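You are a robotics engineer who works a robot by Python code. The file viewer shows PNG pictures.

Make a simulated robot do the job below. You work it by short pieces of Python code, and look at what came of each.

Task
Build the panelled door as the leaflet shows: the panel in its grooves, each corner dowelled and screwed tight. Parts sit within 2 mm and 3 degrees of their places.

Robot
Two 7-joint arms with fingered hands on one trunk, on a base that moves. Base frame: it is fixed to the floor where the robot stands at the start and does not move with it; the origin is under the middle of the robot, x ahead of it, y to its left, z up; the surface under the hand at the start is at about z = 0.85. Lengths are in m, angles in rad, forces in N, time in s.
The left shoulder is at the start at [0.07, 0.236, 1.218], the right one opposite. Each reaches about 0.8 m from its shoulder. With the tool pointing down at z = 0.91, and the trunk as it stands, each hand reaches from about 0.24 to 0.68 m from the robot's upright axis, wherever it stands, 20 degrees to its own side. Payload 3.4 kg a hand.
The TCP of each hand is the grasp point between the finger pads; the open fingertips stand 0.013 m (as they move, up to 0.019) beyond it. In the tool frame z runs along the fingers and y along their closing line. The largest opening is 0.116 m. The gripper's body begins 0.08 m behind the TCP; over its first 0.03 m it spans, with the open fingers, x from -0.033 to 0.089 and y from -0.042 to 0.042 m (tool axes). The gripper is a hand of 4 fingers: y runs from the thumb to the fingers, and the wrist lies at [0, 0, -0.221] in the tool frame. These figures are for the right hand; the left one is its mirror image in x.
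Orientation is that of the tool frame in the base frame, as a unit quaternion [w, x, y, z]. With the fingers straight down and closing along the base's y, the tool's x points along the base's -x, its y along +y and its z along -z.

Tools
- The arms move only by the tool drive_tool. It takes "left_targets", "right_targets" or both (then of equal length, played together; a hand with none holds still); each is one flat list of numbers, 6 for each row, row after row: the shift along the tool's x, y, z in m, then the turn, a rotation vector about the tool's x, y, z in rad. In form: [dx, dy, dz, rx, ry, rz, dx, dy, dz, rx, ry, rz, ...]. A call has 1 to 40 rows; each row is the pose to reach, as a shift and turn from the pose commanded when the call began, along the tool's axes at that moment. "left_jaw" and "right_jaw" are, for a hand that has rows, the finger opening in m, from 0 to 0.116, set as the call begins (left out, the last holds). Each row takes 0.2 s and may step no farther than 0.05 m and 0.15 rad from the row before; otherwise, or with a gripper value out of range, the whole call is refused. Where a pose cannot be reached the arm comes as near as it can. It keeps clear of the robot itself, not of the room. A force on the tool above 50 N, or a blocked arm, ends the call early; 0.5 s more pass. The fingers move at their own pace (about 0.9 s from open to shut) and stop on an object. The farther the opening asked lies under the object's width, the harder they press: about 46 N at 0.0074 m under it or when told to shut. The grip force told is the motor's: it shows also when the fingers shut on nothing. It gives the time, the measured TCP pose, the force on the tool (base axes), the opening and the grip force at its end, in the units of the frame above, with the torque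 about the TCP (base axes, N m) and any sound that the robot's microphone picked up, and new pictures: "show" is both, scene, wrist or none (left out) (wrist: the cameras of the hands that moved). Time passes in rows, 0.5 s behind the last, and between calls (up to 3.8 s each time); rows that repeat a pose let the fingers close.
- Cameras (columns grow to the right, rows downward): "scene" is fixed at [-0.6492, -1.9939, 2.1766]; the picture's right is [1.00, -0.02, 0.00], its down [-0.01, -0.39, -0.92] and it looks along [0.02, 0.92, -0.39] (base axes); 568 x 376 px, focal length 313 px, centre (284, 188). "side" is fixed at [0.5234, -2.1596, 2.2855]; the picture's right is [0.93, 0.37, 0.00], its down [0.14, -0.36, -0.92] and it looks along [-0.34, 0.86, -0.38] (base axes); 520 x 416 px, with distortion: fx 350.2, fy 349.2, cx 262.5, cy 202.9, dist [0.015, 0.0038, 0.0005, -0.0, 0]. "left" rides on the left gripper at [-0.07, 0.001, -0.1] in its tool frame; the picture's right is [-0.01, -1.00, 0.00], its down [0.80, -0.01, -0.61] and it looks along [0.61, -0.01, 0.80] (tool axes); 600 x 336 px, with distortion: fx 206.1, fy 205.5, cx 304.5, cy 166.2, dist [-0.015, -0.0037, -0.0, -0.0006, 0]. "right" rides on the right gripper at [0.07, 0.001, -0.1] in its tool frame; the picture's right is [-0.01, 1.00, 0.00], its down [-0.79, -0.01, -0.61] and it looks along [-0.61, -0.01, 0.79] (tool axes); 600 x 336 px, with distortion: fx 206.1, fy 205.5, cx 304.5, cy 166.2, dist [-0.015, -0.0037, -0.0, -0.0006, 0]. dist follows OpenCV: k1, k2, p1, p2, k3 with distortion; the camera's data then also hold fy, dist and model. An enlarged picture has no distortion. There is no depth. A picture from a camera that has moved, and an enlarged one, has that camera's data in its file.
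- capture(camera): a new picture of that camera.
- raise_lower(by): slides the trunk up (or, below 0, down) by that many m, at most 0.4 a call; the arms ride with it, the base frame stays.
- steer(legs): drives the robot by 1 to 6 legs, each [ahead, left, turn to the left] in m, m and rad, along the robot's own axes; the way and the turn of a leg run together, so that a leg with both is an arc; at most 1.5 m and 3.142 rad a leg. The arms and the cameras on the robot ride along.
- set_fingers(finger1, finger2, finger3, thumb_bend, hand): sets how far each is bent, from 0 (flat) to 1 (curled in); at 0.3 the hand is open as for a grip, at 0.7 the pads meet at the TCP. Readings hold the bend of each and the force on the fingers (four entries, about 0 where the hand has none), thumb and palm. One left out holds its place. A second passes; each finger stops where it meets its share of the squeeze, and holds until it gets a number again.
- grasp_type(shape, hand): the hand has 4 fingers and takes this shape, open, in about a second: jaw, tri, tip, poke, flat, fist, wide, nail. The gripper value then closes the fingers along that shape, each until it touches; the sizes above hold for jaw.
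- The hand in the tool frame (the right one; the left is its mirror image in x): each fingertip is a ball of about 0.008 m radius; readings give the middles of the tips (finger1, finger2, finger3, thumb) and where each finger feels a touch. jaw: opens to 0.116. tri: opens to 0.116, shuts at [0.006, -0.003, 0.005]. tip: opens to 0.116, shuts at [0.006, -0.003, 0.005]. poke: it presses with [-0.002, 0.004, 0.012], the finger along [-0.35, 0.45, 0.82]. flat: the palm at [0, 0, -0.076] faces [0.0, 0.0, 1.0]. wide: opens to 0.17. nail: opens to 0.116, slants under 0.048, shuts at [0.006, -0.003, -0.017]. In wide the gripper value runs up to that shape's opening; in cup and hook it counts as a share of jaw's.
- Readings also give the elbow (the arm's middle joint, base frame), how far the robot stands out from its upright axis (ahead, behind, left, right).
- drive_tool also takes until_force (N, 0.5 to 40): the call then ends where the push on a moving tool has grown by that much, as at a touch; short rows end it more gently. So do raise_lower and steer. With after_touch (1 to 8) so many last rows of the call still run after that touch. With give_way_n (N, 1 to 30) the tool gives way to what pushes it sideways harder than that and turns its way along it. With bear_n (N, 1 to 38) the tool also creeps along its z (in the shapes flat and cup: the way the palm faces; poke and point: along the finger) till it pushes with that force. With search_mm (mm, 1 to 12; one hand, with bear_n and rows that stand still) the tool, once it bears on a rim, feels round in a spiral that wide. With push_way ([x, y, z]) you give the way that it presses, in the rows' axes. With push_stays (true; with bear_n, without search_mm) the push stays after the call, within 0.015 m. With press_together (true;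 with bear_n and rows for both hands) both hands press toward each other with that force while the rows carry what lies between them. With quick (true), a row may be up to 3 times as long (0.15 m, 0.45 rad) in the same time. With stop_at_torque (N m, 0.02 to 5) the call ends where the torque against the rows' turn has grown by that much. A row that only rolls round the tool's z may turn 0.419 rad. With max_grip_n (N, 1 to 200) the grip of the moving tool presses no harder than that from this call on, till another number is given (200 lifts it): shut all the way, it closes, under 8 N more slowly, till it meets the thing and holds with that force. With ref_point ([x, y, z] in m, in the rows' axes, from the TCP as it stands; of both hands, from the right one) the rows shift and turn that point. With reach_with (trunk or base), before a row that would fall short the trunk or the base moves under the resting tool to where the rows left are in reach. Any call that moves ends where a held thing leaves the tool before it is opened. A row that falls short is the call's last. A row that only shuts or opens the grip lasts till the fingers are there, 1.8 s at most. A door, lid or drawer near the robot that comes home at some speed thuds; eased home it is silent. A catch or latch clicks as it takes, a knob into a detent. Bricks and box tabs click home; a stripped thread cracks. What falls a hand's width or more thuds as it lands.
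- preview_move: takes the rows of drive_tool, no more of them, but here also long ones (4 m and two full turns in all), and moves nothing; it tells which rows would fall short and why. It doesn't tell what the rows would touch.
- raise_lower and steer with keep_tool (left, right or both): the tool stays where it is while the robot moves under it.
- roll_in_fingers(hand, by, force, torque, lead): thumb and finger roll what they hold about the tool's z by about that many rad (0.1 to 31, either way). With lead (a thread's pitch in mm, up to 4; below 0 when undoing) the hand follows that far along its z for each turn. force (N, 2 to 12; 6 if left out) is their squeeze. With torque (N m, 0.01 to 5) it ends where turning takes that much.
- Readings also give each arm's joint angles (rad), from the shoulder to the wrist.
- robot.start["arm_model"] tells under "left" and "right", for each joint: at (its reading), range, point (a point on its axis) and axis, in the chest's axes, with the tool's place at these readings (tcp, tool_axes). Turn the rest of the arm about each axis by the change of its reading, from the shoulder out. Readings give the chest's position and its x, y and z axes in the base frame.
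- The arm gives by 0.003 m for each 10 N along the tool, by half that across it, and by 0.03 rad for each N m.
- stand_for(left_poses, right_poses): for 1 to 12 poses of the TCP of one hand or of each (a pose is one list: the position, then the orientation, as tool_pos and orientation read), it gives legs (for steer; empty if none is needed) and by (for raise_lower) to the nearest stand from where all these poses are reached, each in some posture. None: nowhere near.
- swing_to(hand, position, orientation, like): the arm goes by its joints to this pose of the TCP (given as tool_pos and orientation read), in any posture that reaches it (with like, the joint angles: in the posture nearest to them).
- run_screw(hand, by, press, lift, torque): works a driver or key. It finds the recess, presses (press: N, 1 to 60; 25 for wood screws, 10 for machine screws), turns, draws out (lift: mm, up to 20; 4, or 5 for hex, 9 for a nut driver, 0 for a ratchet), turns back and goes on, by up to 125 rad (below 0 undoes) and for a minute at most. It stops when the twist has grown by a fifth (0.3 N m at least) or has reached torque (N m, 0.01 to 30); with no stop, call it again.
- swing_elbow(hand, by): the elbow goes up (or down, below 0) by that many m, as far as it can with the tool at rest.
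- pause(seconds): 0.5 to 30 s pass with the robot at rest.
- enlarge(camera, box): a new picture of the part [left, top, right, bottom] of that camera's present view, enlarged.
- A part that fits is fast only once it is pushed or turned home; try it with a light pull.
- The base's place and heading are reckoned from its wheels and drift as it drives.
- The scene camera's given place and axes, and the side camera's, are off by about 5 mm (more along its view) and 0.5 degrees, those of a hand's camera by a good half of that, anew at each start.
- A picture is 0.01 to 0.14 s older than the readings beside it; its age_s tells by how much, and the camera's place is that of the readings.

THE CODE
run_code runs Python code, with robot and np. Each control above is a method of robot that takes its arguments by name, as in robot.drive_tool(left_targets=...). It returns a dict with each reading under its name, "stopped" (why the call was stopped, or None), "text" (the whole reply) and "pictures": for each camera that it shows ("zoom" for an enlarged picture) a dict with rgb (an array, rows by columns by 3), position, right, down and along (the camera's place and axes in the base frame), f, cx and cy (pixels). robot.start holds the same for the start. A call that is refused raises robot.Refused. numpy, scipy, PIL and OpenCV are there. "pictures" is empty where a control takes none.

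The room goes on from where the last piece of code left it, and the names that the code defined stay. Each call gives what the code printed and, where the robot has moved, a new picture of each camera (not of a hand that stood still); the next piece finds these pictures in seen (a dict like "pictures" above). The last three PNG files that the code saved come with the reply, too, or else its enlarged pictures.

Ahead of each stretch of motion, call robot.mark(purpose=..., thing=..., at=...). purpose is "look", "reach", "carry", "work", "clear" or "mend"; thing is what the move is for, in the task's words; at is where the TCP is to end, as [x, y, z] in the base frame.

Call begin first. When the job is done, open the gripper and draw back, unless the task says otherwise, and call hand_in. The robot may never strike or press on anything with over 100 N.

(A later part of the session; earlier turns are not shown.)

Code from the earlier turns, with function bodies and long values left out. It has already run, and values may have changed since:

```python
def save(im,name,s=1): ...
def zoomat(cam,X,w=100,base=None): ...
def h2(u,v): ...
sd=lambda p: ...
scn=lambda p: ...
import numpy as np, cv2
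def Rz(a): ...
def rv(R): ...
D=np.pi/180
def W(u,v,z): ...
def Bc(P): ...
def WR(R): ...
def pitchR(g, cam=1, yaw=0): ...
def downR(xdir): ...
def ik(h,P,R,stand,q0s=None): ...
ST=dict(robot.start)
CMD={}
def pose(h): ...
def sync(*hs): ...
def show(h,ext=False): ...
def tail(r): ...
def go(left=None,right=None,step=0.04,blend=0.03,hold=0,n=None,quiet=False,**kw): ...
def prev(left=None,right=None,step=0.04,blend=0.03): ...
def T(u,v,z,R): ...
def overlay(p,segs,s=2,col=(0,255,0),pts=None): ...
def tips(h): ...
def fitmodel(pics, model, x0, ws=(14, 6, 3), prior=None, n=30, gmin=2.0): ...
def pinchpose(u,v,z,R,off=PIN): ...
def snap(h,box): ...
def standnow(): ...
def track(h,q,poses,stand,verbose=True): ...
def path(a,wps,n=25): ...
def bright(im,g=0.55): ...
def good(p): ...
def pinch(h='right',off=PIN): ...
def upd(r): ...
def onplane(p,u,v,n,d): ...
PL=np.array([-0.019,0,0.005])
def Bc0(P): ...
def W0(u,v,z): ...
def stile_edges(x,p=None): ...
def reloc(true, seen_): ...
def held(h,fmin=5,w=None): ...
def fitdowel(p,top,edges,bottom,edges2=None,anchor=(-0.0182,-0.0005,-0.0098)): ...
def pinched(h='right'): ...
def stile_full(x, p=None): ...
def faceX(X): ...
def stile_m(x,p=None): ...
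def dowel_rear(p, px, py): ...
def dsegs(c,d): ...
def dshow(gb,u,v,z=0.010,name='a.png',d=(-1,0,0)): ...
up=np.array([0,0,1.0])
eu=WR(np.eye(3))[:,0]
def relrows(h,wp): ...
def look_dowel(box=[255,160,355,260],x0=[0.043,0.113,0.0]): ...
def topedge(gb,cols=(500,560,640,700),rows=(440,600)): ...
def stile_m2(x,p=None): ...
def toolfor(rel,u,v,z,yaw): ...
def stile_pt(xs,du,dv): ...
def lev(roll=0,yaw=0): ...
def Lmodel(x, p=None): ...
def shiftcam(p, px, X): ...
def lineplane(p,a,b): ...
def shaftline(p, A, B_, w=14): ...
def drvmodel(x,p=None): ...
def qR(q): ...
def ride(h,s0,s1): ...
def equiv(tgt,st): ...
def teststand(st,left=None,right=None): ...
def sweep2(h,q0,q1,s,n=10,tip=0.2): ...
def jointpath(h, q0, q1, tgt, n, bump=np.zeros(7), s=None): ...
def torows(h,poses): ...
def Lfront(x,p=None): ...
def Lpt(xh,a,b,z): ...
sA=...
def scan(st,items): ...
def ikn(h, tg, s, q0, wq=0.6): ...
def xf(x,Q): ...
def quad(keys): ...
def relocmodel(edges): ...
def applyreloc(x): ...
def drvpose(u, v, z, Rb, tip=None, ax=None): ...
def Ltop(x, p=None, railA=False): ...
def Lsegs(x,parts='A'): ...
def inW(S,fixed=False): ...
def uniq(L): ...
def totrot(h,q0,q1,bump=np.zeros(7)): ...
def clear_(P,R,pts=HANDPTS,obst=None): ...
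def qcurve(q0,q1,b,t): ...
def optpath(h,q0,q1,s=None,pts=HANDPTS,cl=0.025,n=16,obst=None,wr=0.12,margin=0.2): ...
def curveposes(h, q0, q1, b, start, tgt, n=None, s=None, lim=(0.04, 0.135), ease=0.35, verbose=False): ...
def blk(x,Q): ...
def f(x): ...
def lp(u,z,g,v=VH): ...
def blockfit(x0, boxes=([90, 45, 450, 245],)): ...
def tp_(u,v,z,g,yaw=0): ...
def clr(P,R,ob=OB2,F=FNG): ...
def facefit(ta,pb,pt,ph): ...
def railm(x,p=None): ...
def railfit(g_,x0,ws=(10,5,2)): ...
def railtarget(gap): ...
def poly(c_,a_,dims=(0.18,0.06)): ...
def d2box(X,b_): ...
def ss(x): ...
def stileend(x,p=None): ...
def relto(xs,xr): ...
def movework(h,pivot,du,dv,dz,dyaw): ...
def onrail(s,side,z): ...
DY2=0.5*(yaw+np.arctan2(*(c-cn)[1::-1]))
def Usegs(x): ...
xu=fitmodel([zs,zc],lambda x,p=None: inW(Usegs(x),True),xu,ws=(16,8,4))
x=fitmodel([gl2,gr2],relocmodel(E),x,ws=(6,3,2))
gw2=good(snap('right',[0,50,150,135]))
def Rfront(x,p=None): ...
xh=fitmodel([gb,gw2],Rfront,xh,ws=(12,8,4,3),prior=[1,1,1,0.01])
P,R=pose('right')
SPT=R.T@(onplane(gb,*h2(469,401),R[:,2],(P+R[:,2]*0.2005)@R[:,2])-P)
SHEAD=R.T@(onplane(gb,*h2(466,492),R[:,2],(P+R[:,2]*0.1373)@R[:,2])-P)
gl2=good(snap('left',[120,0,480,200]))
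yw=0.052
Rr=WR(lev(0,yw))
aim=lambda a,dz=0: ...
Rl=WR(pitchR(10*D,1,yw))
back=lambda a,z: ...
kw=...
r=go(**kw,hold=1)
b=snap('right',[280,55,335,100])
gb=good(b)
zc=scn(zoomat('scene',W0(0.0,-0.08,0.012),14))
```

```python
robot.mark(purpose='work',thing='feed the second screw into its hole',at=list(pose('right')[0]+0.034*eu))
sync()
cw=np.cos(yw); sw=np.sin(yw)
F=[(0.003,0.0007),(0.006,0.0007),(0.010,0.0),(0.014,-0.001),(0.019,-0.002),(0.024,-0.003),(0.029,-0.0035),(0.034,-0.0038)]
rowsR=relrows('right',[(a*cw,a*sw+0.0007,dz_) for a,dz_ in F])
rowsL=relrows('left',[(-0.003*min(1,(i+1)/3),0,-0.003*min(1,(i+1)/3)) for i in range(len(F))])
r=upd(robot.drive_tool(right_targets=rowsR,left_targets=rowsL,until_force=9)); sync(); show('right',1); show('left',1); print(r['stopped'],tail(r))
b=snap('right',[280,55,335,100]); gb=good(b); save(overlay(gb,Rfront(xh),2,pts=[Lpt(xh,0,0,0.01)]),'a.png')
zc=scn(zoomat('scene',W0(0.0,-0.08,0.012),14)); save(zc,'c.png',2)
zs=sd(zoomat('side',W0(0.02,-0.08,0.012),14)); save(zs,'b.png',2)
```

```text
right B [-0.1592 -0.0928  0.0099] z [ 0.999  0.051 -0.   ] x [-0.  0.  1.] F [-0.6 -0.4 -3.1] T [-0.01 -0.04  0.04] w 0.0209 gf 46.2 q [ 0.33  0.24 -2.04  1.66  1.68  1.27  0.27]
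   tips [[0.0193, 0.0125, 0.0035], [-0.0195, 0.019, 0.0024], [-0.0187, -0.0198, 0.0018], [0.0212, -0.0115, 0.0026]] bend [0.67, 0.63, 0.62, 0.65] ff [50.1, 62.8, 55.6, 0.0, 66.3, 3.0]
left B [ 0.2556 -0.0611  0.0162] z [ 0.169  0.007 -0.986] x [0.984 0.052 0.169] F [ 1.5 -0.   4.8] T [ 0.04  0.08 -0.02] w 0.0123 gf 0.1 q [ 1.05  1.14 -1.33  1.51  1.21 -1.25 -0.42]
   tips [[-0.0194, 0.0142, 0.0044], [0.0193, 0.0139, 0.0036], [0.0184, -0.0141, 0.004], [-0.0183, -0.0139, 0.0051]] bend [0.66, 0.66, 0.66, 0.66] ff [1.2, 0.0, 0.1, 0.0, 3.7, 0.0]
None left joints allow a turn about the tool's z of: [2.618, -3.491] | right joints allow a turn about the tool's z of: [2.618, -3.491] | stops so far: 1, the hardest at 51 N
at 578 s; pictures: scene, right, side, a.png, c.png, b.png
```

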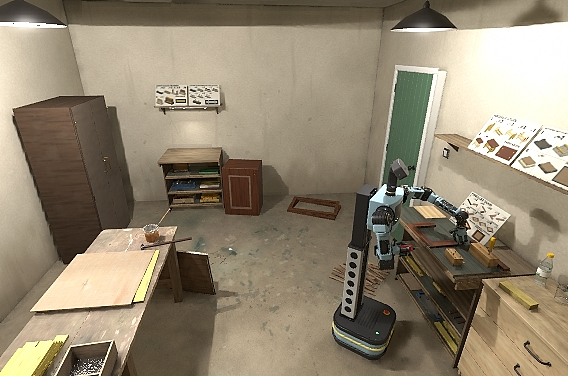

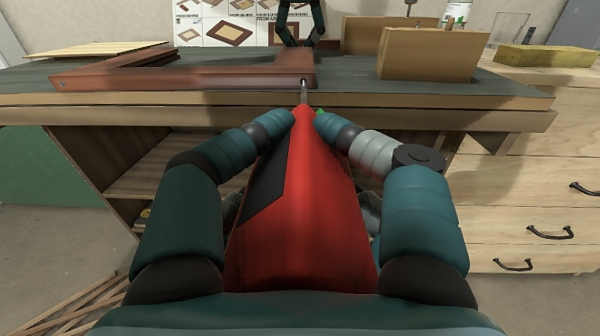

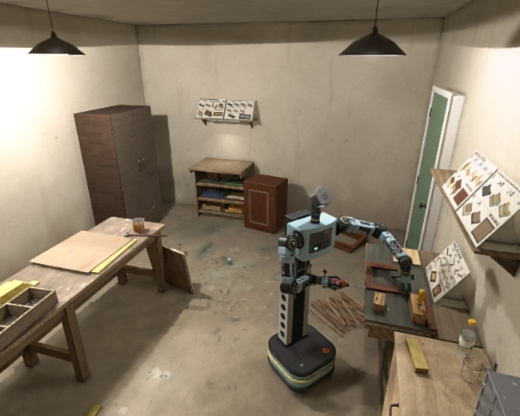

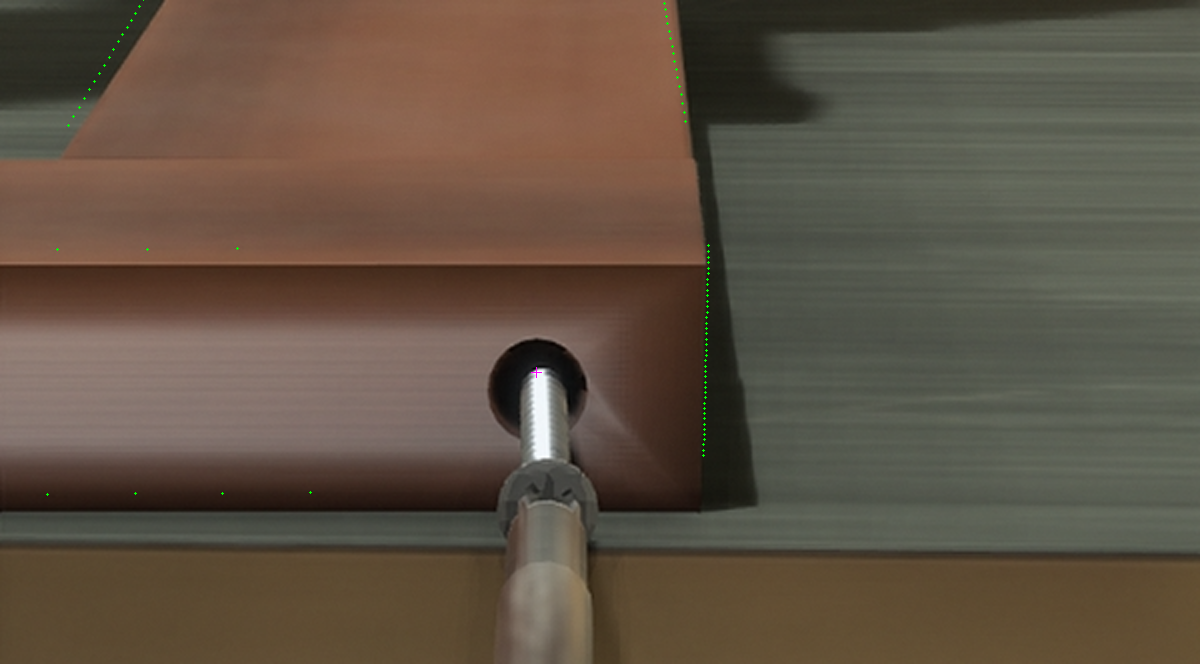

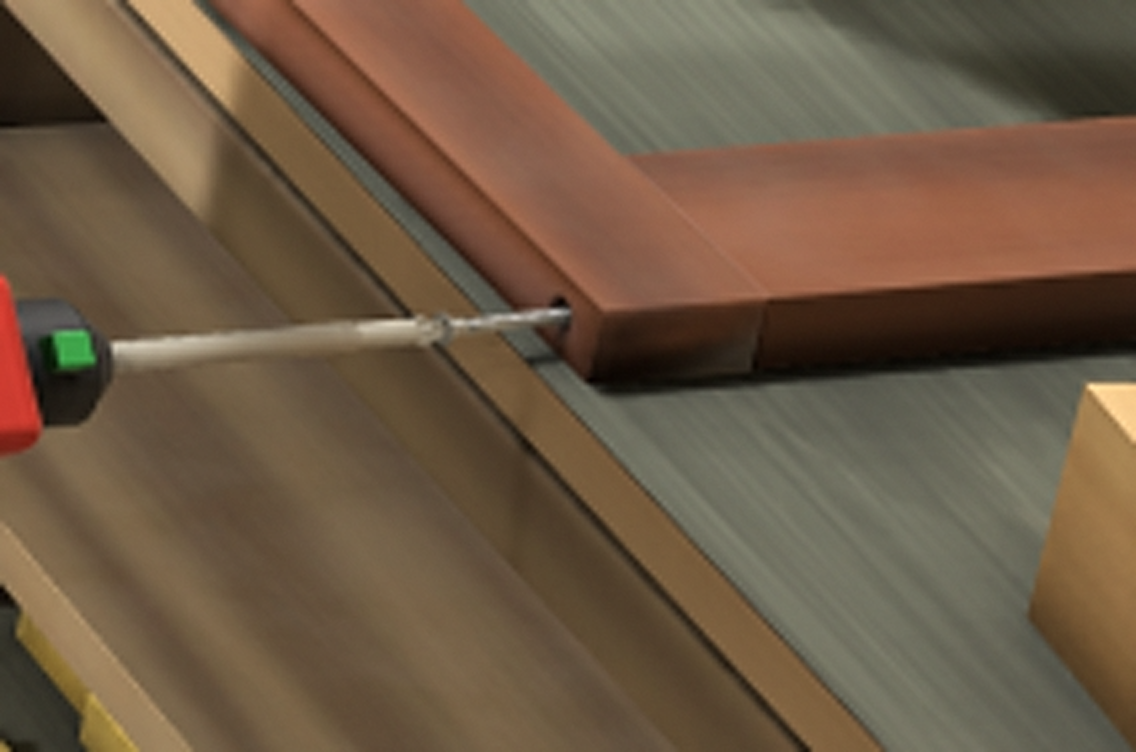

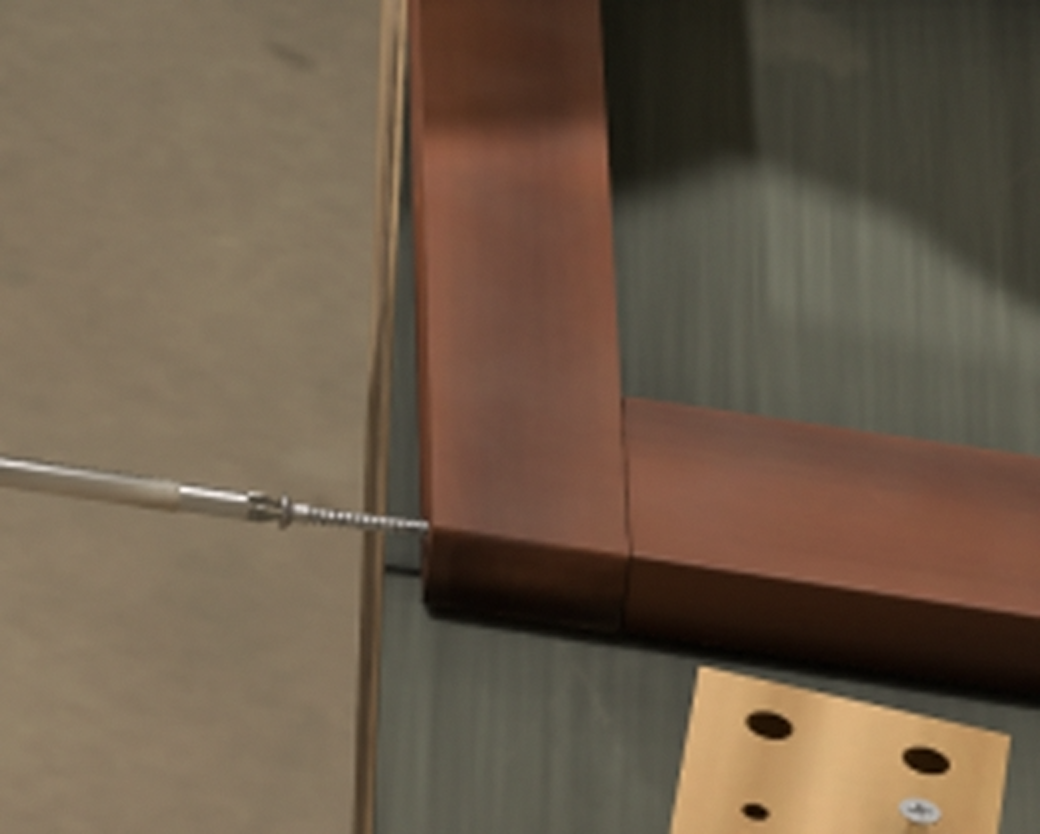

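```python
gw=good(snap('right',[230,30,370,110])); gw2=good(snap('right',[20,50,150,125]))
xh=fitmodel([gw,gw2],Rfront,xh-[0.002,0,0,0.001],ws=(12,8,4,3),prior=[1,1,1,0.01])
n_=WR(Rz(xh[2]))[:,0]; Hp=onplane(gb,*h2(538,388),n_,Lpt(xh,0,0,0)@n_)
P,R=pose('right'); Hd=onplane(gb,*h2(547,510),R[:,2],(P+R[:,2]*0.1373)@R[:,2])
print('hole',Bc(Hp),'head',Bc(Hd),'head-hole in work axes',((Hd-Hp)@WR(Rz(xh[2]))*1000).round(1), 'head in tool',R.T@(Hd-P))
save(overlay(gw,Rfront(xh),2),'a.png')
```

```text
fit [ 0.007  -0.0823  0.0395  0.001 ] n 140 inl 89 med 0.24
hole [ 0.007  -0.083   0.0112] head [-0.0221 -0.0853  0.01  ] head-hole in work axes [-29.2  -1.2  -1.2] head in tool [ 0.0001 -0.0005  0.1373]
at 578 s; pictures: a.png
```

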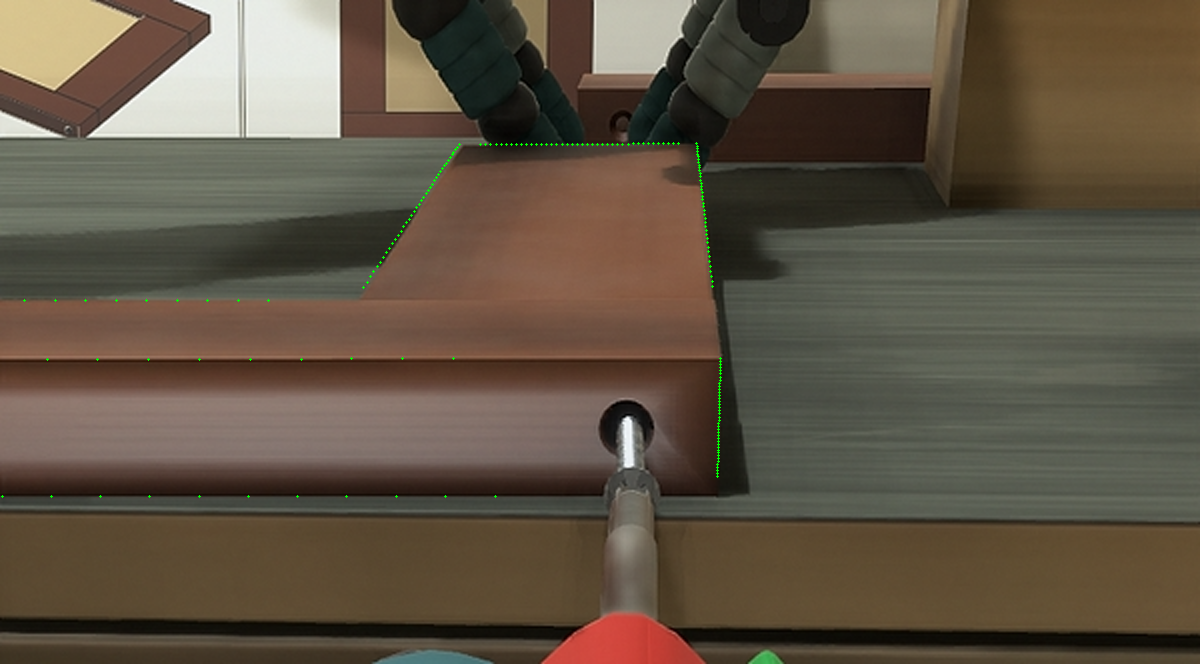

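```python
robot.mark(purpose='work',thing='drive the second screw',at=list(pose('right')[0]+0.03*eu))
r=upd(robot.drive_tool(left_targets=relrows('left',[(0,-0.001,-0.003)]),right_targets=relrows('right',[(0,0.001,0.0005)]))); sync(); show('left')
r=upd(robot.run_screw(hand='right',by=125,press=38,lift=10)); sync(); show('right',1); show('left',1); print(tail(r))
b=snap('right',[280,55,345,100]); gb=good(b); save(gb,'a.png',2)
zc=scn(zoomat('scene',W0(0.1,-0.07,0.01),40)); save(zc,'b.png',2)
zs=sd(zoomat('side',W0(0.06,-0.08,0.01),14)); save(zs,'c.png',2)
```

```text
left B [ 0.2536 -0.0628  0.0164] z [ 0.165  0.009 -0.986] x [0.985 0.054 0.166] F [ 1.9  2.  12.4] T [ 0.16  0.23 -0.05] w 0.0116 gf 0.0 q [ 1.05  1.13 -1.33  1.5   1.21 -1.25 -0.43]
right B [-0.1234 -0.0793  0.0058] z [0.999 0.024 0.028] x [-0.029  0.044  0.999] F [-6.4  0.4 -2.5] T [-0.21 -0.09  0.03] w 0.0213 gf 45.9 q [ 0.26  0.14 -1.92  1.51  1.62  1.2   0.26]
   tips [[0.0193, 0.0125, 0.0035], [-0.0191, 0.0196, 0.0033], [-0.019, -0.02, 0.003], [0.0224, -0.0108, 0.0017]] bend [0.67, 0.63, 0.62, 0.65] ff [60.1, 62.7, 61.2, 0.0, 60.6, 5.8]
left B [ 0.2569 -0.0629  0.0159] z [ 0.169  0.01  -0.985] x [0.984 0.046 0.17 ] F [13.6  0.6 13.8] T [ 0.25  0.35 -0.05] w 0.0112 gf 0.8 q [ 1.05  1.13 -1.33  1.5   1.2  -1.26 -0.44]
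   tips [[-0.0188, 0.0106, 0.0037], [0.0191, 0.0117, 0.0043], [0.0189, -0.0122, 0.0042], [-0.0167, -0.0112, 0.0025]] bend [0.68, 0.67, 0.68, 0.67] ff [6.7, 0.1, 0.0, 0.0, 14.7, 0.0]
heard: click | stops so far: 1, the hardest at 51 N | turned: 0.0 | stopped: the twist has grown
at 610 s; pictures: scene, right, side, a.png, b.png, c.png
```

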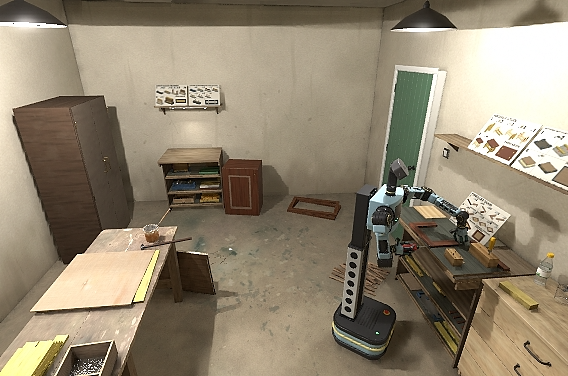

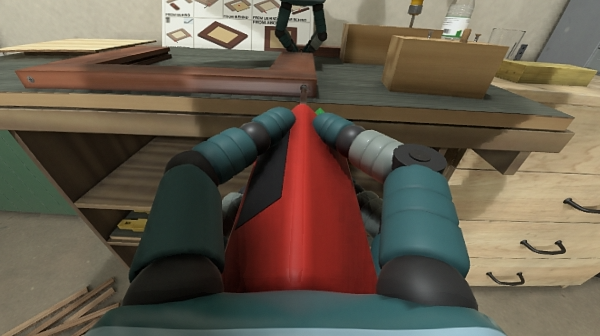

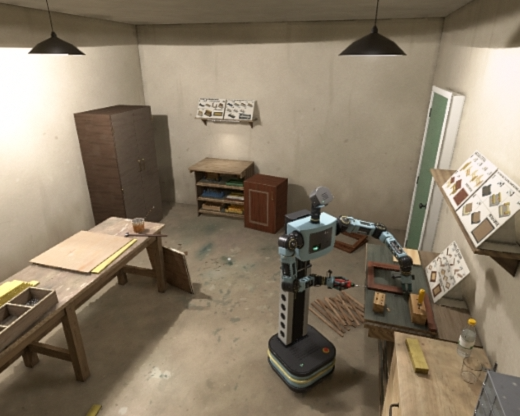

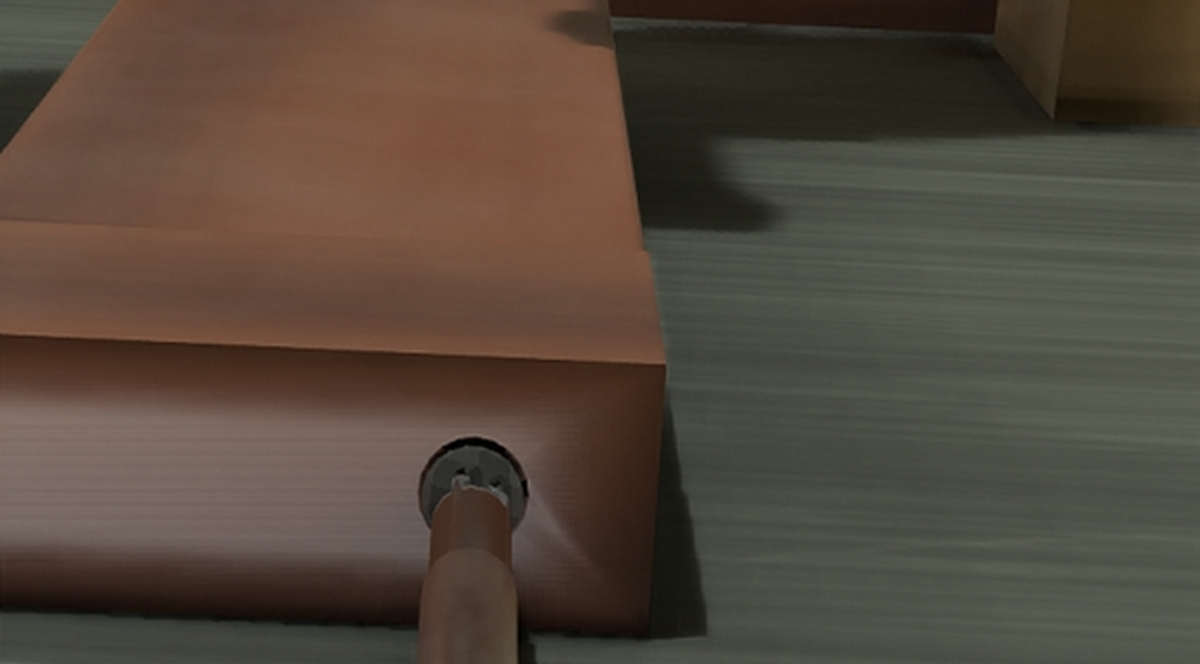

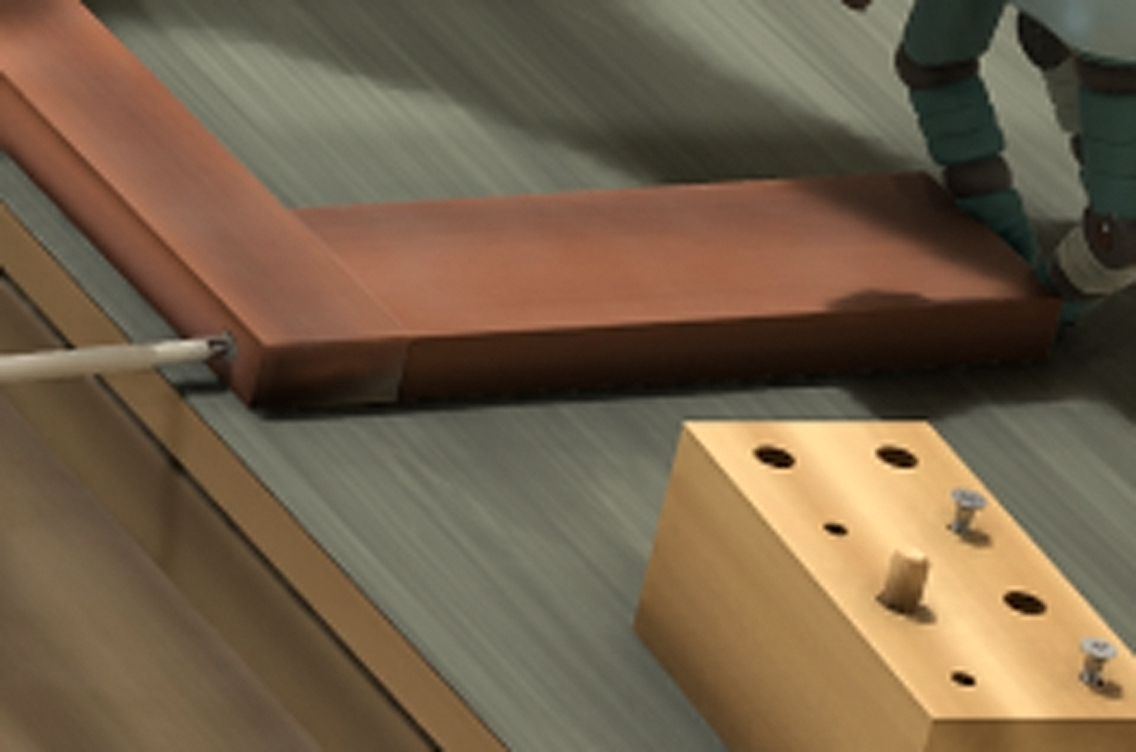

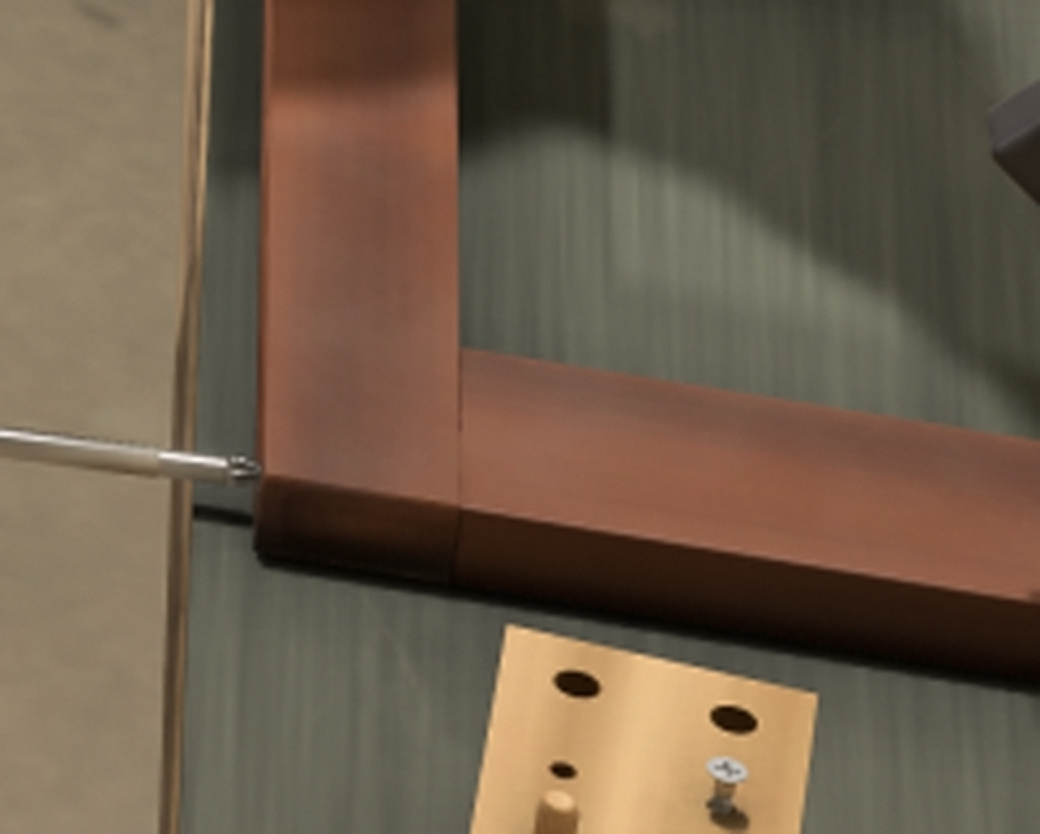

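```python
import itertools
def uturn(h,g0,g1,y0,y1,c0,c1,n=14,lean=0):
    # grip offset g (in work axes) turns with the work about a moving centre
    out=[]
    for t in np.linspace(0,1,n):
        a=(y1-y0)*t; c=np.array(c0)*(1-t)+np.array(c1)*t; p=c+Rz(a)[:2,:2]@np.array(g0)
        out.append(T(p[0],p[1],0.0155,downR(y0+a)))
    return out
for st in [(0.13,0.17,5*D,1.33),(0.14,0.13,10*D,1.33),(0.13,0.2,0*D,1.33),(0.14,0.15,15*D,1.33),(0.14,0.1,15*D,1.33)]:
    print('stand',np.round(st,2))
    a=ik('right',*T(0.296,-0.208,0.24,downR(DY2)),st,sA)[0]; b_=ik('right',*T(0.296,-0.208,0.144,downR(DY2)),st,[a[2]])[0]; print(' holder',a[:3],b_[:2])
    p=uturn('right',(-0.09,0),None,90*D,270*D,(0.12,0.085),(0.235,0.135))
    q=track('right',b_[2],path(T(0.296,-0.208,0.24,downR(DY2)),[p[0]],12),st); q=track('right',q,p,st)
    pl=[pinchpose(0.27,0.43,0.026,pitchR(0,1),np.array([0,0,0.005])),pinchpose(0.03,0.43,0.012,pitchR(0,1),np.array([0,0,0.005])),pinchpose(0.0,0.135,0.012,pitchR(0,1),np.array([0,0,0.005])),pinchpose(-0.10,0.135,0.0,pitchR(0,1),np.array([0,0,0.005]))]
    a=ik('left',*pl[0],st,[np.array([1.05,1.14,-1.33,1.51,1.21,-1.25,-0.43])])[0]; print(' panel',a[:3]); q=a[2]
    for i in range(3): q=track('left',q,path(pl[i],[pl[i+1]],8),st)
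```

```text
stand [0.13 0.17 0.09 1.33]
 holder (True, 0.42, array([ 1.55,  0.84, -1.52,  0.94,  1.54, -1.59,  0.67])) (True, 0.61)
  end q [ 1.05  0.74 -1.8   2.04  0.94 -1.27  1.46] worst err 0.01 min margin 0.46
  end q [ 1.18 -0.16 -1.63  0.2   1.48 -1.12 -2.73] worst err 6.16 min margin 0.17
 panel (True, 0.75, array([ 1.13,  0.48, -1.48,  0.98,  1.3 , -1.26, -1.07]))
  end q [ 0.89  1.09 -1.61  2.1   0.95 -1.2  -0.46] worst err 0.01 min margin 0.41
  end q [ 0.88  0.09 -1.66  1.64  0.87 -1.49  0.02] worst err 0.0 min margin 0.41
  end q [ 0.81  0.06 -1.84  1.82  0.77 -1.51  0.3 ] worst err 0.0 min margin 0.46
stand [0.14 0.13 0.17 1.33]
 holder (True, 0.45, array([ 1.62,  1.04, -1.64,  1.23,  1.6 , -1.56,  0.85])) (True, 0.63)
  end q [ 1.03  0.7  -1.8   2.06  0.91 -1.29  1.61] worst err 0.0 min margin 0.41
  end q [ 1.17 -0.14 -1.63  0.2   1.48 -1.15 -2.66] worst err 3.29 min margin 0.17
 panel (True, 0.74, array([ 1.14,  0.4 , -1.46,  0.85,  1.31, -1.26, -1.21]))
  end q [ 0.9   1.1  -1.59  2.05  0.99 -1.19 -0.61] worst err 0.01 min margin 0.46
  end q [ 0.86  0.15 -1.67  1.72  0.85 -1.5  -0.04] worst err 0.0 min margin 0.44
  end q [ 0.81  0.14 -1.86  1.92  0.73 -1.52  0.24] worst err 0.0 min margin 0.49
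stand [0.13 0.2  0.   1.33]
 holder (True, 0.46, array([ 1.62,  0.62, -1.7 ,  0.64,  1.67, -1.54,  0.49])) (True, 0.46)
  end q [ 1.06  0.74 -1.79  2.01  0.96 -1.26  1.35] worst err 0.01 min margin 0.45
  end q [ 1.18 -0.19 -1.63  0.2   1.46 -1.1  -2.78] worst err 8.37 min margin 0.17
 panel (True, 0.75, array([ 1.11,  0.61, -1.48,  1.14,  1.29, -1.26, -0.94]))
  end q [ 0.85  1.12 -1.62  2.17  0.89 -1.21 -0.32] worst err 0.0 min margin 0.35
  end q [ 0.87  0.07 -1.65  1.61  0.87 -1.49  0.09] worst err 0.0 min margin 0.36
  end q [ 0.81  0.02 -1.82  1.76  0.78 -1.51  0.37] worst err 0.0 min margin 0.42
stand [0.14 0.15 0.26 1.33]
 holder (True, 0.46, array([ 1.68,  1.23, -1.71,  1.31,  1.62, -1.55,  0.81])) (True, 0.64)
  end q [ 0.95  0.89 -1.75  2.17  0.85 -1.28  1.62] worst err 0.0 min margin 0.31
  end q [ 1.18  0.18 -1.63  0.6   1.45 -1.19 -2.49] worst err 0.02 min margin 0.35
 panel (True, 0.55, array([ 1.16,  0.15, -1.46,  0.61,  1.29, -1.26, -1.28]))
  end q [ 0.94  0.93 -1.6   1.99  0.99 -1.25 -0.6 ] worst err 0.01 min margin 0.52
  end q [ 0.87 -0.01 -1.7   1.59  0.87 -1.49 -0.09] worst err 0.0 min margin 0.39
  end q [ 0.79  0.01 -1.86  1.81  0.75 -1.53  0.17] worst err 0.0 min margin 0.4
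stand [0.14 0.1  0.26 1.33]
 holder (True, 0.47, array([ 1.69,  1.17, -1.73,  1.38,  1.63, -1.54,  0.94])) (True, 0.64)
  end q [ 1.01  0.7  -1.78  2.06  0.9  -1.31  1.7 ] worst err 0.0 min margin 0.38
  end q [ 1.17 -0.1  -1.61  0.21  1.48 -1.17 -2.61] worst err 1.76 min margin 0.18
 panel (True, 0.46, array([ 1.16,  0.17, -1.41,  0.49,  1.3 , -1.26, -1.44]))
  end q [ 0.9   1.04 -1.54  1.96  1.03 -1.21 -0.75] worst err 0.01 min margin 0.56
  end q [ 0.86  0.17 -1.66  1.74  0.85 -1.5  -0.14] worst err 0.0 min margin 0.51
  end q [ 0.81  0.19 -1.86  1.96  0.72 -1.51  0.14] worst err 0.0 min margin 0.5
at 610 s; pictures: none, as the robot has not moved
```

```python
TC=np.array([0,0,0.005])
for st in [(0.14,0.16,18*D,1.30),(0.145,0.17,15*D,1.28),(0.14,0.18,20*D,1.30),(0.14,0.19,15*D,1.28)]:
    print('stand',np.round(st,2))
    a=ik('right',*T(0.296,-0.208,0.24,downR(DY2)),st,sA)[0]; b_=ik('right',*T(0.296,-0.208,0.144,downR(DY2)),st,[a[2]])[0]; print(' holder',a[:3],b_[:2])
    p=uturn('right',(-0.09,0),None,90*D,270*D,(0.12,0.085),(0.235,0.135))
    q=track('right',b_[2],path(T(0.296,-0.208,0.24,downR(DY2)),[p[0]],12),st); q=track('right',q,p,st)
    pl=[pinchpose(0.28,0.43,0.026,pitchR(0,1),TC),pinchpose(0.03,0.43,0.012,pitchR(0,1),TC),pinchpose(0.0,0.135,0.012,pitchR(0,1),TC),pinchpose(-0.10,0.135,0.0,pitchR(0,1),TC)]
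    a=ik('left',*pl[0],st,[np.array([1.05,1.14,-1.33,1.51,1.21,-1.25,-0.43])])[0]; print(' panel',a[:3]); q=a[2]
    for i in range(3): q=track('left',q,path(pl[i],[pl[i+1]],8),st)
    print(' stand_for',teststand(st,left=pl,right=[T(0.296,-0.208,0.24,downR(DY2)),T(0.296,-0.208,0.144,downR(DY2)),p[0],p[6],p[-1]]))
print(ST['stands out'] if 'stands out' in ST else [k for k in ST])
```

```text
stand [0.14 0.16 0.31 1.3 ]
 holder (True, 0.38, array([ 1.79,  1.33, -1.75,  1.33,  1.61, -1.62,  0.79])) (True, 0.59)
  end q [ 1.    1.03 -1.75  2.3   0.88 -1.3   1.65] worst err 0.01 min margin 0.19
  end q [ 1.23  0.42 -1.63  0.93  1.44 -1.23 -2.35] worst err 0.01 min margin 0.21
 panel (True, 0.3, array([ 1.23, -0.07, -1.46,  0.34,  1.33, -1.29, -1.4 ]))
  end q [ 1.04  0.86 -1.63  2.02  1.05 -1.32 -0.58] worst err 0.02 min margin 0.49
  end q [ 0.97 -0.1  -1.73  1.59  0.98 -1.51 -0.07] worst err 0.0 min margin 0.3
  end q [ 0.88 -0.08 -1.87  1.82  0.86 -1.55  0.2 ] worst err 0.0 min margin 0.31
 stand_for (None, None)
stand [0.14 0.17 0.26 1.28]
 holder (True, 0.33, array([ 1.78,  1.25, -1.68,  1.28,  1.61, -1.68,  0.76])) (True, 0.55)
  end q [ 1.11  1.02 -1.81  2.35  0.94 -1.32  1.63] worst err 0.01 min margin 0.16
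  end q [ 1.28  0.39 -1.65  0.96  1.46 -1.26 -2.36] worst err 0.01 min margin 0.17
 panel (True, 0.61, array([ 1.27,  0.2 , -1.55,  0.79,  1.39, -1.34, -1.16]))
  end q [ 1.13  0.94 -1.7   2.13  1.08 -1.32 -0.49] worst err 0.01 min margin 0.38
  end q [ 1.06 -0.08 -1.74  1.66  1.05 -1.51  0.04] worst err 0.0 min margin 0.32
  end q [ 0.97 -0.1  -1.88  1.87  0.93 -1.55  0.31] worst err 0.0 min margin 0.3
 stand_for ([[0.0, -0.075, 0.0]], 0.0)
stand [0.14 0.18 0.35 1.3 ]
 holder (True, 0.36, array([ 1.72,  1.42, -1.65,  1.32,  1.57, -1.65,  0.73])) (True, 0.59)
  end q [ 0.93  1.16 -1.72  2.36  0.84 -1.27  1.61] worst err 0.01 min margin 0.14
  end q [ 1.21  0.56 -1.6   1.06  1.41 -1.23 -2.33] worst err 0.01 min margin 0.15
 panel (False, 0.17, array([ 1.24, -0.2 , -1.49,  0.21,  1.36, -1.27, -1.43]))
  end q [ 1.08  0.76 -1.68  1.99  1.06 -1.33 -0.53] worst err 0.02 min margin 0.49
  end q [ 0.96 -0.21 -1.74  1.48  0.98 -1.5  -0.09] worst err 0.01 min margin 0.2
  end q [ 0.81 -0.16 -1.84  1.73  0.82 -1.59  0.14] worst err 0.0 min margin 0.21
 stand_for (None, None)
stand [0.14 0.19 0.26 1.28]
 holder (True, 0.35, array([ 1.82,  1.24, -1.75,  1.2 ,  1.62, -1.66,  0.69])) (True, 0.55)
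  end q [ 1.1   1.1  -1.8   2.36  0.94 -1.29  1.57] worst err 0.01 min margin 0.15
  end q [ 1.27  0.44 -1.64  0.98  1.45 -1.26 -2.39] worst err 0.01 min margin 0.15
 panel (True, 0.54, array([ 1.27,  0.14, -1.54,  0.73,  1.38, -1.34, -1.15]))
  end q [ 1.13  0.86 -1.7   2.11  1.08 -1.34 -0.44] worst err 0.01 min margin 0.4
  end q [ 1.05 -0.16 -1.74  1.57  1.06 -1.5   0.02] worst err 0.01 min margin 0.24
  end q [ 0.92 -0.16 -1.85  1.79  0.92 -1.58  0.28] worst err 0.0 min margin 0.24
 stand_for (None, None)
[0.563, 0.263, 0.536, 0.313]
at 610 s; pictures: scene, side
```

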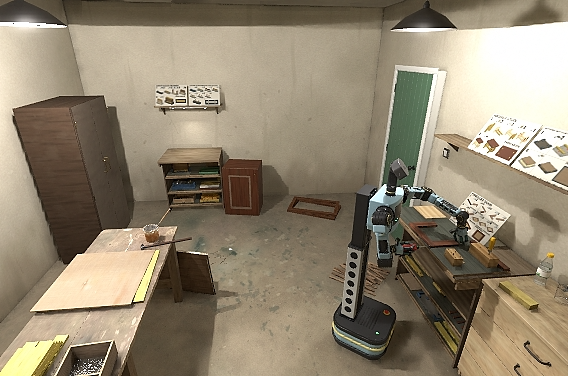

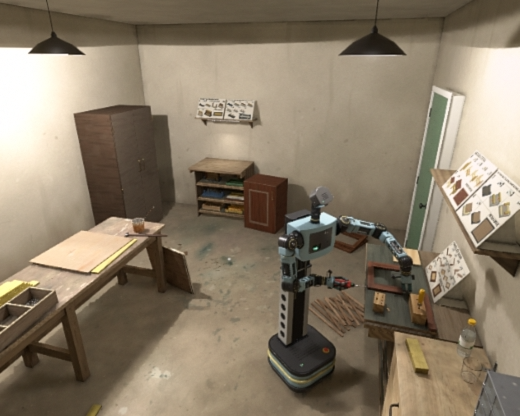

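```python
def each(st,left=(),right=()):
    o=[]
    for h,L in (('left',left),('right',right)):
        for nm,t in L:
            l,b=teststand(st,**{h:[t]}); o.append(f"{nm}:{'ok' if (l==[] and b==0) else (np.round(l,2).tolist() if l is not None else None,b)}")
    print(np.round(st,2),' '.join(o))
Lp=[('pan',pl[0]),('front',pl[1]),('saw',pl[2]),('push',pl[3]),('sawlean',pinchpose(0.0,0.135,0.012,pitchR(0,1,-30*D),TC)),('pushlean',pinchpose(-0.10,0.135,0.0,pitchR(-10*D,1),TC))]
Rp=[('hi',T(0.296,-0.208,0.24,downR(DY2))),('lo',T(0.296,-0.208,0.144,downR(DY2))),('u0',p[0]),('u1',p[6]),('u2',p[-1])]
for st in [(0.14,0.16,18*D,1.30),(0.145,0.17,12*D,1.28),(0.14,0.15,10*D,1.28),(0.14,0.15,13*D,1.30)]:
    each(st,Lp,Rp)
```

```text
[0.14 0.16 0.31 1.3 ] pan:([[0.15, 0.0, 0.0]], 0.0) front:ok saw:ok push:([[0.0, -0.08, 0.0]], 0.0) sawlean:ok pushlean:([[0.0, -0.08, 0.0]], 0.0) hi:([[0.08, 0.0, 0.0]], 0.0) lo:([[0.08, 0.0, 0.0]], 0.0) u0:ok u1:ok u2:([[0.08, 0.0, 0.0]], -0.1)
[0.14 0.17 0.21 1.28] pan:([[0.08, -0.08, 0.0]], 0.0) front:ok saw:ok push:([[-0.08, 0.0, 0.0]], 0.0) sawlean:ok pushlean:ok hi:([[0.08, 0.0, 0.0]], 0.0) lo:([[0.08, 0.0, 0.0]], 0.0) u0:ok u1:ok u2:([[0.08, 0.0, 0.0]], -0.1)
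[0.14 0.15 0.17 1.28] pan:([[0.08, 0.0, 0.0]], 0.0) front:ok saw:ok push:ok sawlean:ok pushlean:ok hi:([[0.08, 0.0, 0.0]], 0.0) lo:([[0.08, 0.0, 0.0]], 0.0) u0:ok u1:ok u2:([[0.15, 0.0, 0.0]], 0.0)
[0.14 0.15 0.23 1.3 ] pan:([[0.08, 0.0, 0.0]], -0.1) front:ok saw:ok push:([], -0.1) sawlean:ok pushlean:ok hi:([[0.08, 0.0, 0.0]], 0.0) lo:([[0.08, 0.0, 0.0]], 0.0) u0:ok u1:ok u2:([[0.08, 0.0, 0.0]], -0.1)
at 610 s; pictures: scene, side
```

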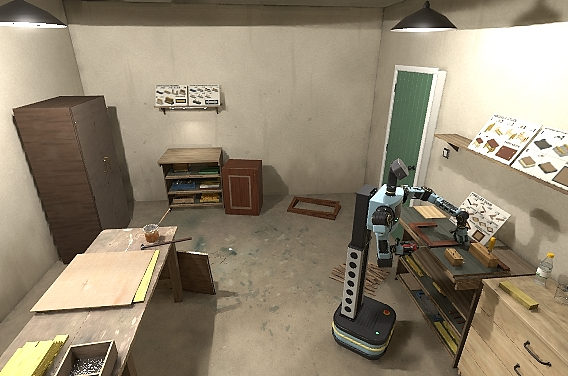

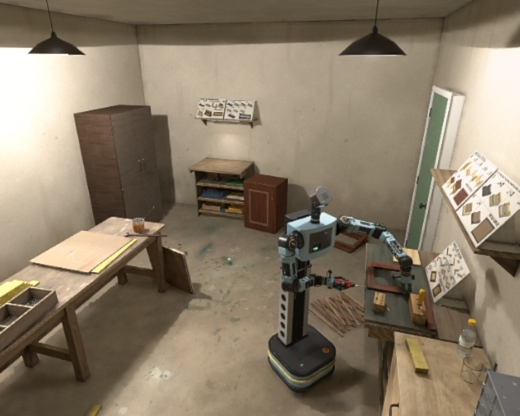

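```python
def pv(h,tg,st):
    e=equiv(tg,st); P0,R0=CMD[h]; row=[float(a) for a in np.r_[R0.T@(e[0]-P0),rv(R0.T@e[1])]]
    r=robot.preview_move(**{h+'_targets':row}); return r['text'].split('\n')[0][:260]
sync()
st=(0.14,0.15,10*D,1.28)
for u in (0.24,0.27,0.30,0.33):
    tg=pinchpose(u,0.43,0.026,pitchR(0,1),TC); print(u,ik('left',*tg,st,[np.array([1.05,1.14,-1.33,1.51,1.21,-1.25,-0.43])])[0][2],pv('left',tg,st))
for nm,tg in Rp: print(nm,pv('right',tg,st))
```

```text
0.24 [ 1.26  0.58 -1.58  1.25  1.37 -1.32 -0.98] every row is in reach
0.27 [ 1.26  0.46 -1.56  1.03  1.4  -1.32 -1.09] every row is in reach
0.3 [ 1.26  0.3  -1.52  0.73  1.4  -1.33 -1.23] every row is in reach
0.33 [ 1.29  0.02 -1.5   0.2   1.45 -1.29 -1.49] left hand would fall short: row 1 (row 1: the arm is stretched; short by 0.012 m and 0.035 rad; the last pose is in reach with the trunk moved by -0.05 m; with reach_with the robot looks for a place from which the rows are in reach)
hi right hand would fall short: row 1 (row 1: joint 4 at its end (1 is at the shoulder); short by 0.463 m and 1.03 rad; another posture of the arm reaches the last pose; with reach_with the robot looks for a place from which the rows are in reach)
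lo every row is in reach
u0 every row is in reach
u1 every row is in reach
u2 right hand would fall short: row 1 (row 1: the arm would meet the robot's body; short by 0.108 m and 0.611 rad; another posture of the arm reaches the last pose; with reach_with the robot looks for a place from which the rows are in reach)
at 610 s; pictures: scene, side
```

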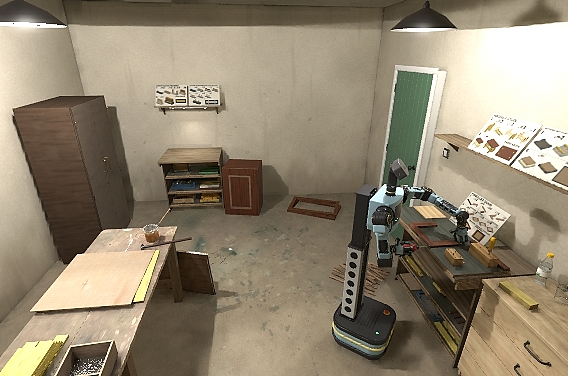

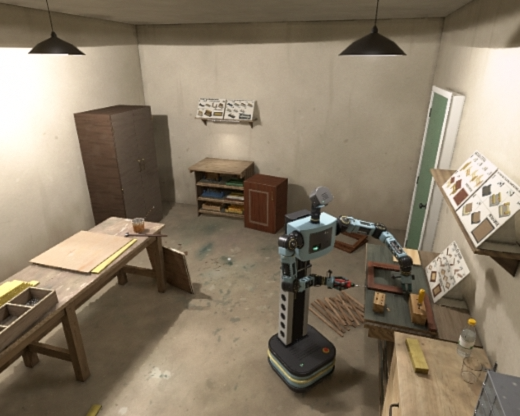

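```python
PS=(0.145,0.17,14*D,1.25)
robot.mark(purpose='clear',thing='second screw',at=list(pose('right')[0]-0.05*eu))
sync(); P,R=CMD['right']; Rr=WR(lev(0,0.024)); Pl,Rl_=CMD['left']
kw=dict(right=[(P-0.02*R[:,2]+0.001*up,R),(P-0.05*R[:,2]+0.012*up,Rr)],left=[(Pl+0.003*eu+0.004*up,Rl_),(Pl+0.008*eu+0.035*up,Rl_)],blend=0.006)
r=go(**kw,n=4)
b=snap('right',[280,55,345,100]); gb=good(b); save(bright(gb,0.8),'a.png',2)
zs=sd(zoomat('side',W0(0.11,0.08,0.02),70)); zc=scn(zoomat('scene',W0(0.11,0.08,0.02),80))
xu=fitmodel([zs,zc],lambda x,p=None: inW(Usegs(x),True),np.array([0.01,0.235,0.0]),ws=(30,16,8,4)); save(overlay(zs,inW(Usegs(xu),True),2),'b.png')
s0=standnow(); jR=np.array(ST['right_joint angles']); jL=np.array(ST['left_joint angles'])
PSn=(PS[0],PS[1],PS[2],s0[3])
tgR=equiv(T(0.15,-0.19,0.25,downR(DY2)),PSn); q1=ikn('right',tgR,s0,[0.9,1.9,-1.0,2.1,1.7,-1.4,0.8]); print(Bc(tgR[0]))
for t in np.linspace(0,1,7):
    s=np.array(s0)*(1-t)+np.array(PSn)*t; Rr=Rz(s[2]-s0[2]); print(Bc(np.array([s[0],s[1],s[3]])+Rr@(tgR[0]-np.array([s0[0],s0[1],s0[3]]))).round(3),end=' ')
for bump in ([0.1,0,0,0.2,0,0,0],[0.0,0,0,0.15,0,0.4,0]):
    pr=jointpath('right',jR,q1,tgR,24,bump=np.array(bump)); print(); rowsR=torows('right',pr)
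    print(np.array([Bc(P+R[:,2]*0.14).round(2) for P,R in pr[1::2]]).tolist())
    print(robot.preview_move(right_targets=rowsR)['text'][:200])
```

```text
left B [ 0.2606 -0.0634  0.0461] z [ 0.169  0.008 -0.986] x [0.984 0.046 0.17 ] F [-0.9 -0.1 -0.6] T [ 0.01 -0.04 -0.01] w 0.0117 gf 0.1 q [ 1.09  1.15 -1.29  1.53  1.23 -1.32 -0.45]
   err mm [-4.3 -0.8 -4.8] rot [-0.002  0.    -0.   ]
right B [-0.1703 -0.0812  0.0168] z [1.    0.021 0.001] x [-0.001 -0.001  1.   ] F [ 0.1  0.1 -1.9] T [ 0.02 -0.05 -0.03] w 0.0213 gf 45.6 q [ 0.2   0.25 -1.96  1.66  1.59  1.24  0.24]
   err mm [ 3.  -0.7  0.4] rot [ 0.001 -0.001 -0.003]
stopped: None | left joints allow a turn about the tool's z of: [2.443, -3.491] | right joints allow a turn about the tool's z of: [2.618, -3.316] | stops so far: 1, the hardest at 51 N
fit [ 0.008   0.238  -0.0053] n 442 inl 287 med 0.54
right ik [ 0.99  1.75 -0.76  1.96  1.75 -1.75  0.99] err 0.01
[-0.4118 -0.6474  0.25  ]
[-0.412 -0.647  0.25 ] [-0.309 -0.598  0.25 ] [-0.209 -0.537  0.25 ] [-0.111 -0.465  0.25 ] [-0.017 -0.383  0.25 ] [ 0.07  -0.291  0.25 ] [ 0.15 -0.19  0.25] 
right max step 0.048 0.121
[[-0.01, -0.09, 0.01], [0.01, -0.1, 0.01], [0.03, -0.13, 0.01], [0.04, -0.16, 0.01], [0.03, -0.21, 0.0], [0.01, -0.28, -0.01], [-0.04, -0.36, -0.02], [-0.1, -0.45, -0.01], [-0.18, -0.53, 0.01], [-0.27, -0.59, 0.04], [-0.35, -0.63, 0.08], [-0.41, -0.65, 0.11]]
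every row is in reach
right fingertips at the last pose, as now bent (base frame): [[0.088, -0.69, 1.116], [0.053, -0.706, 1.116], [0.043, -0.667, 1.116], [0.086, -0.666, 1.117]]

right max step 0.047 0.133
[[-0.02, -0.11, 0.01], [0.01, -0.15, 0.01], [0.03, -0.2, 0.01], [0.05, -0.26, 0.02], [0.06, -0.31, 0.02], [0.05, -0.36, 0.02], [0.02, -0.42, 0.02], [-0.03, -0.49, 0.01], [-0.12, -0.56, 0.02], [-0.22, -0.61, 0.04], [-0.33, -0.64, 0.07], [-0.41, -0.65, 0.11]]
every row is in reach
right fingertips at the last pose, as now bent (base frame): [[0.088, -0.69, 1.116], [0.053, -0.706, 1.116], [0.043, -0.667, 1.116], [0.086, -0.666, 1.117]]
at 611 s; pictures: scene, right, left, side, a.png, b.png
```

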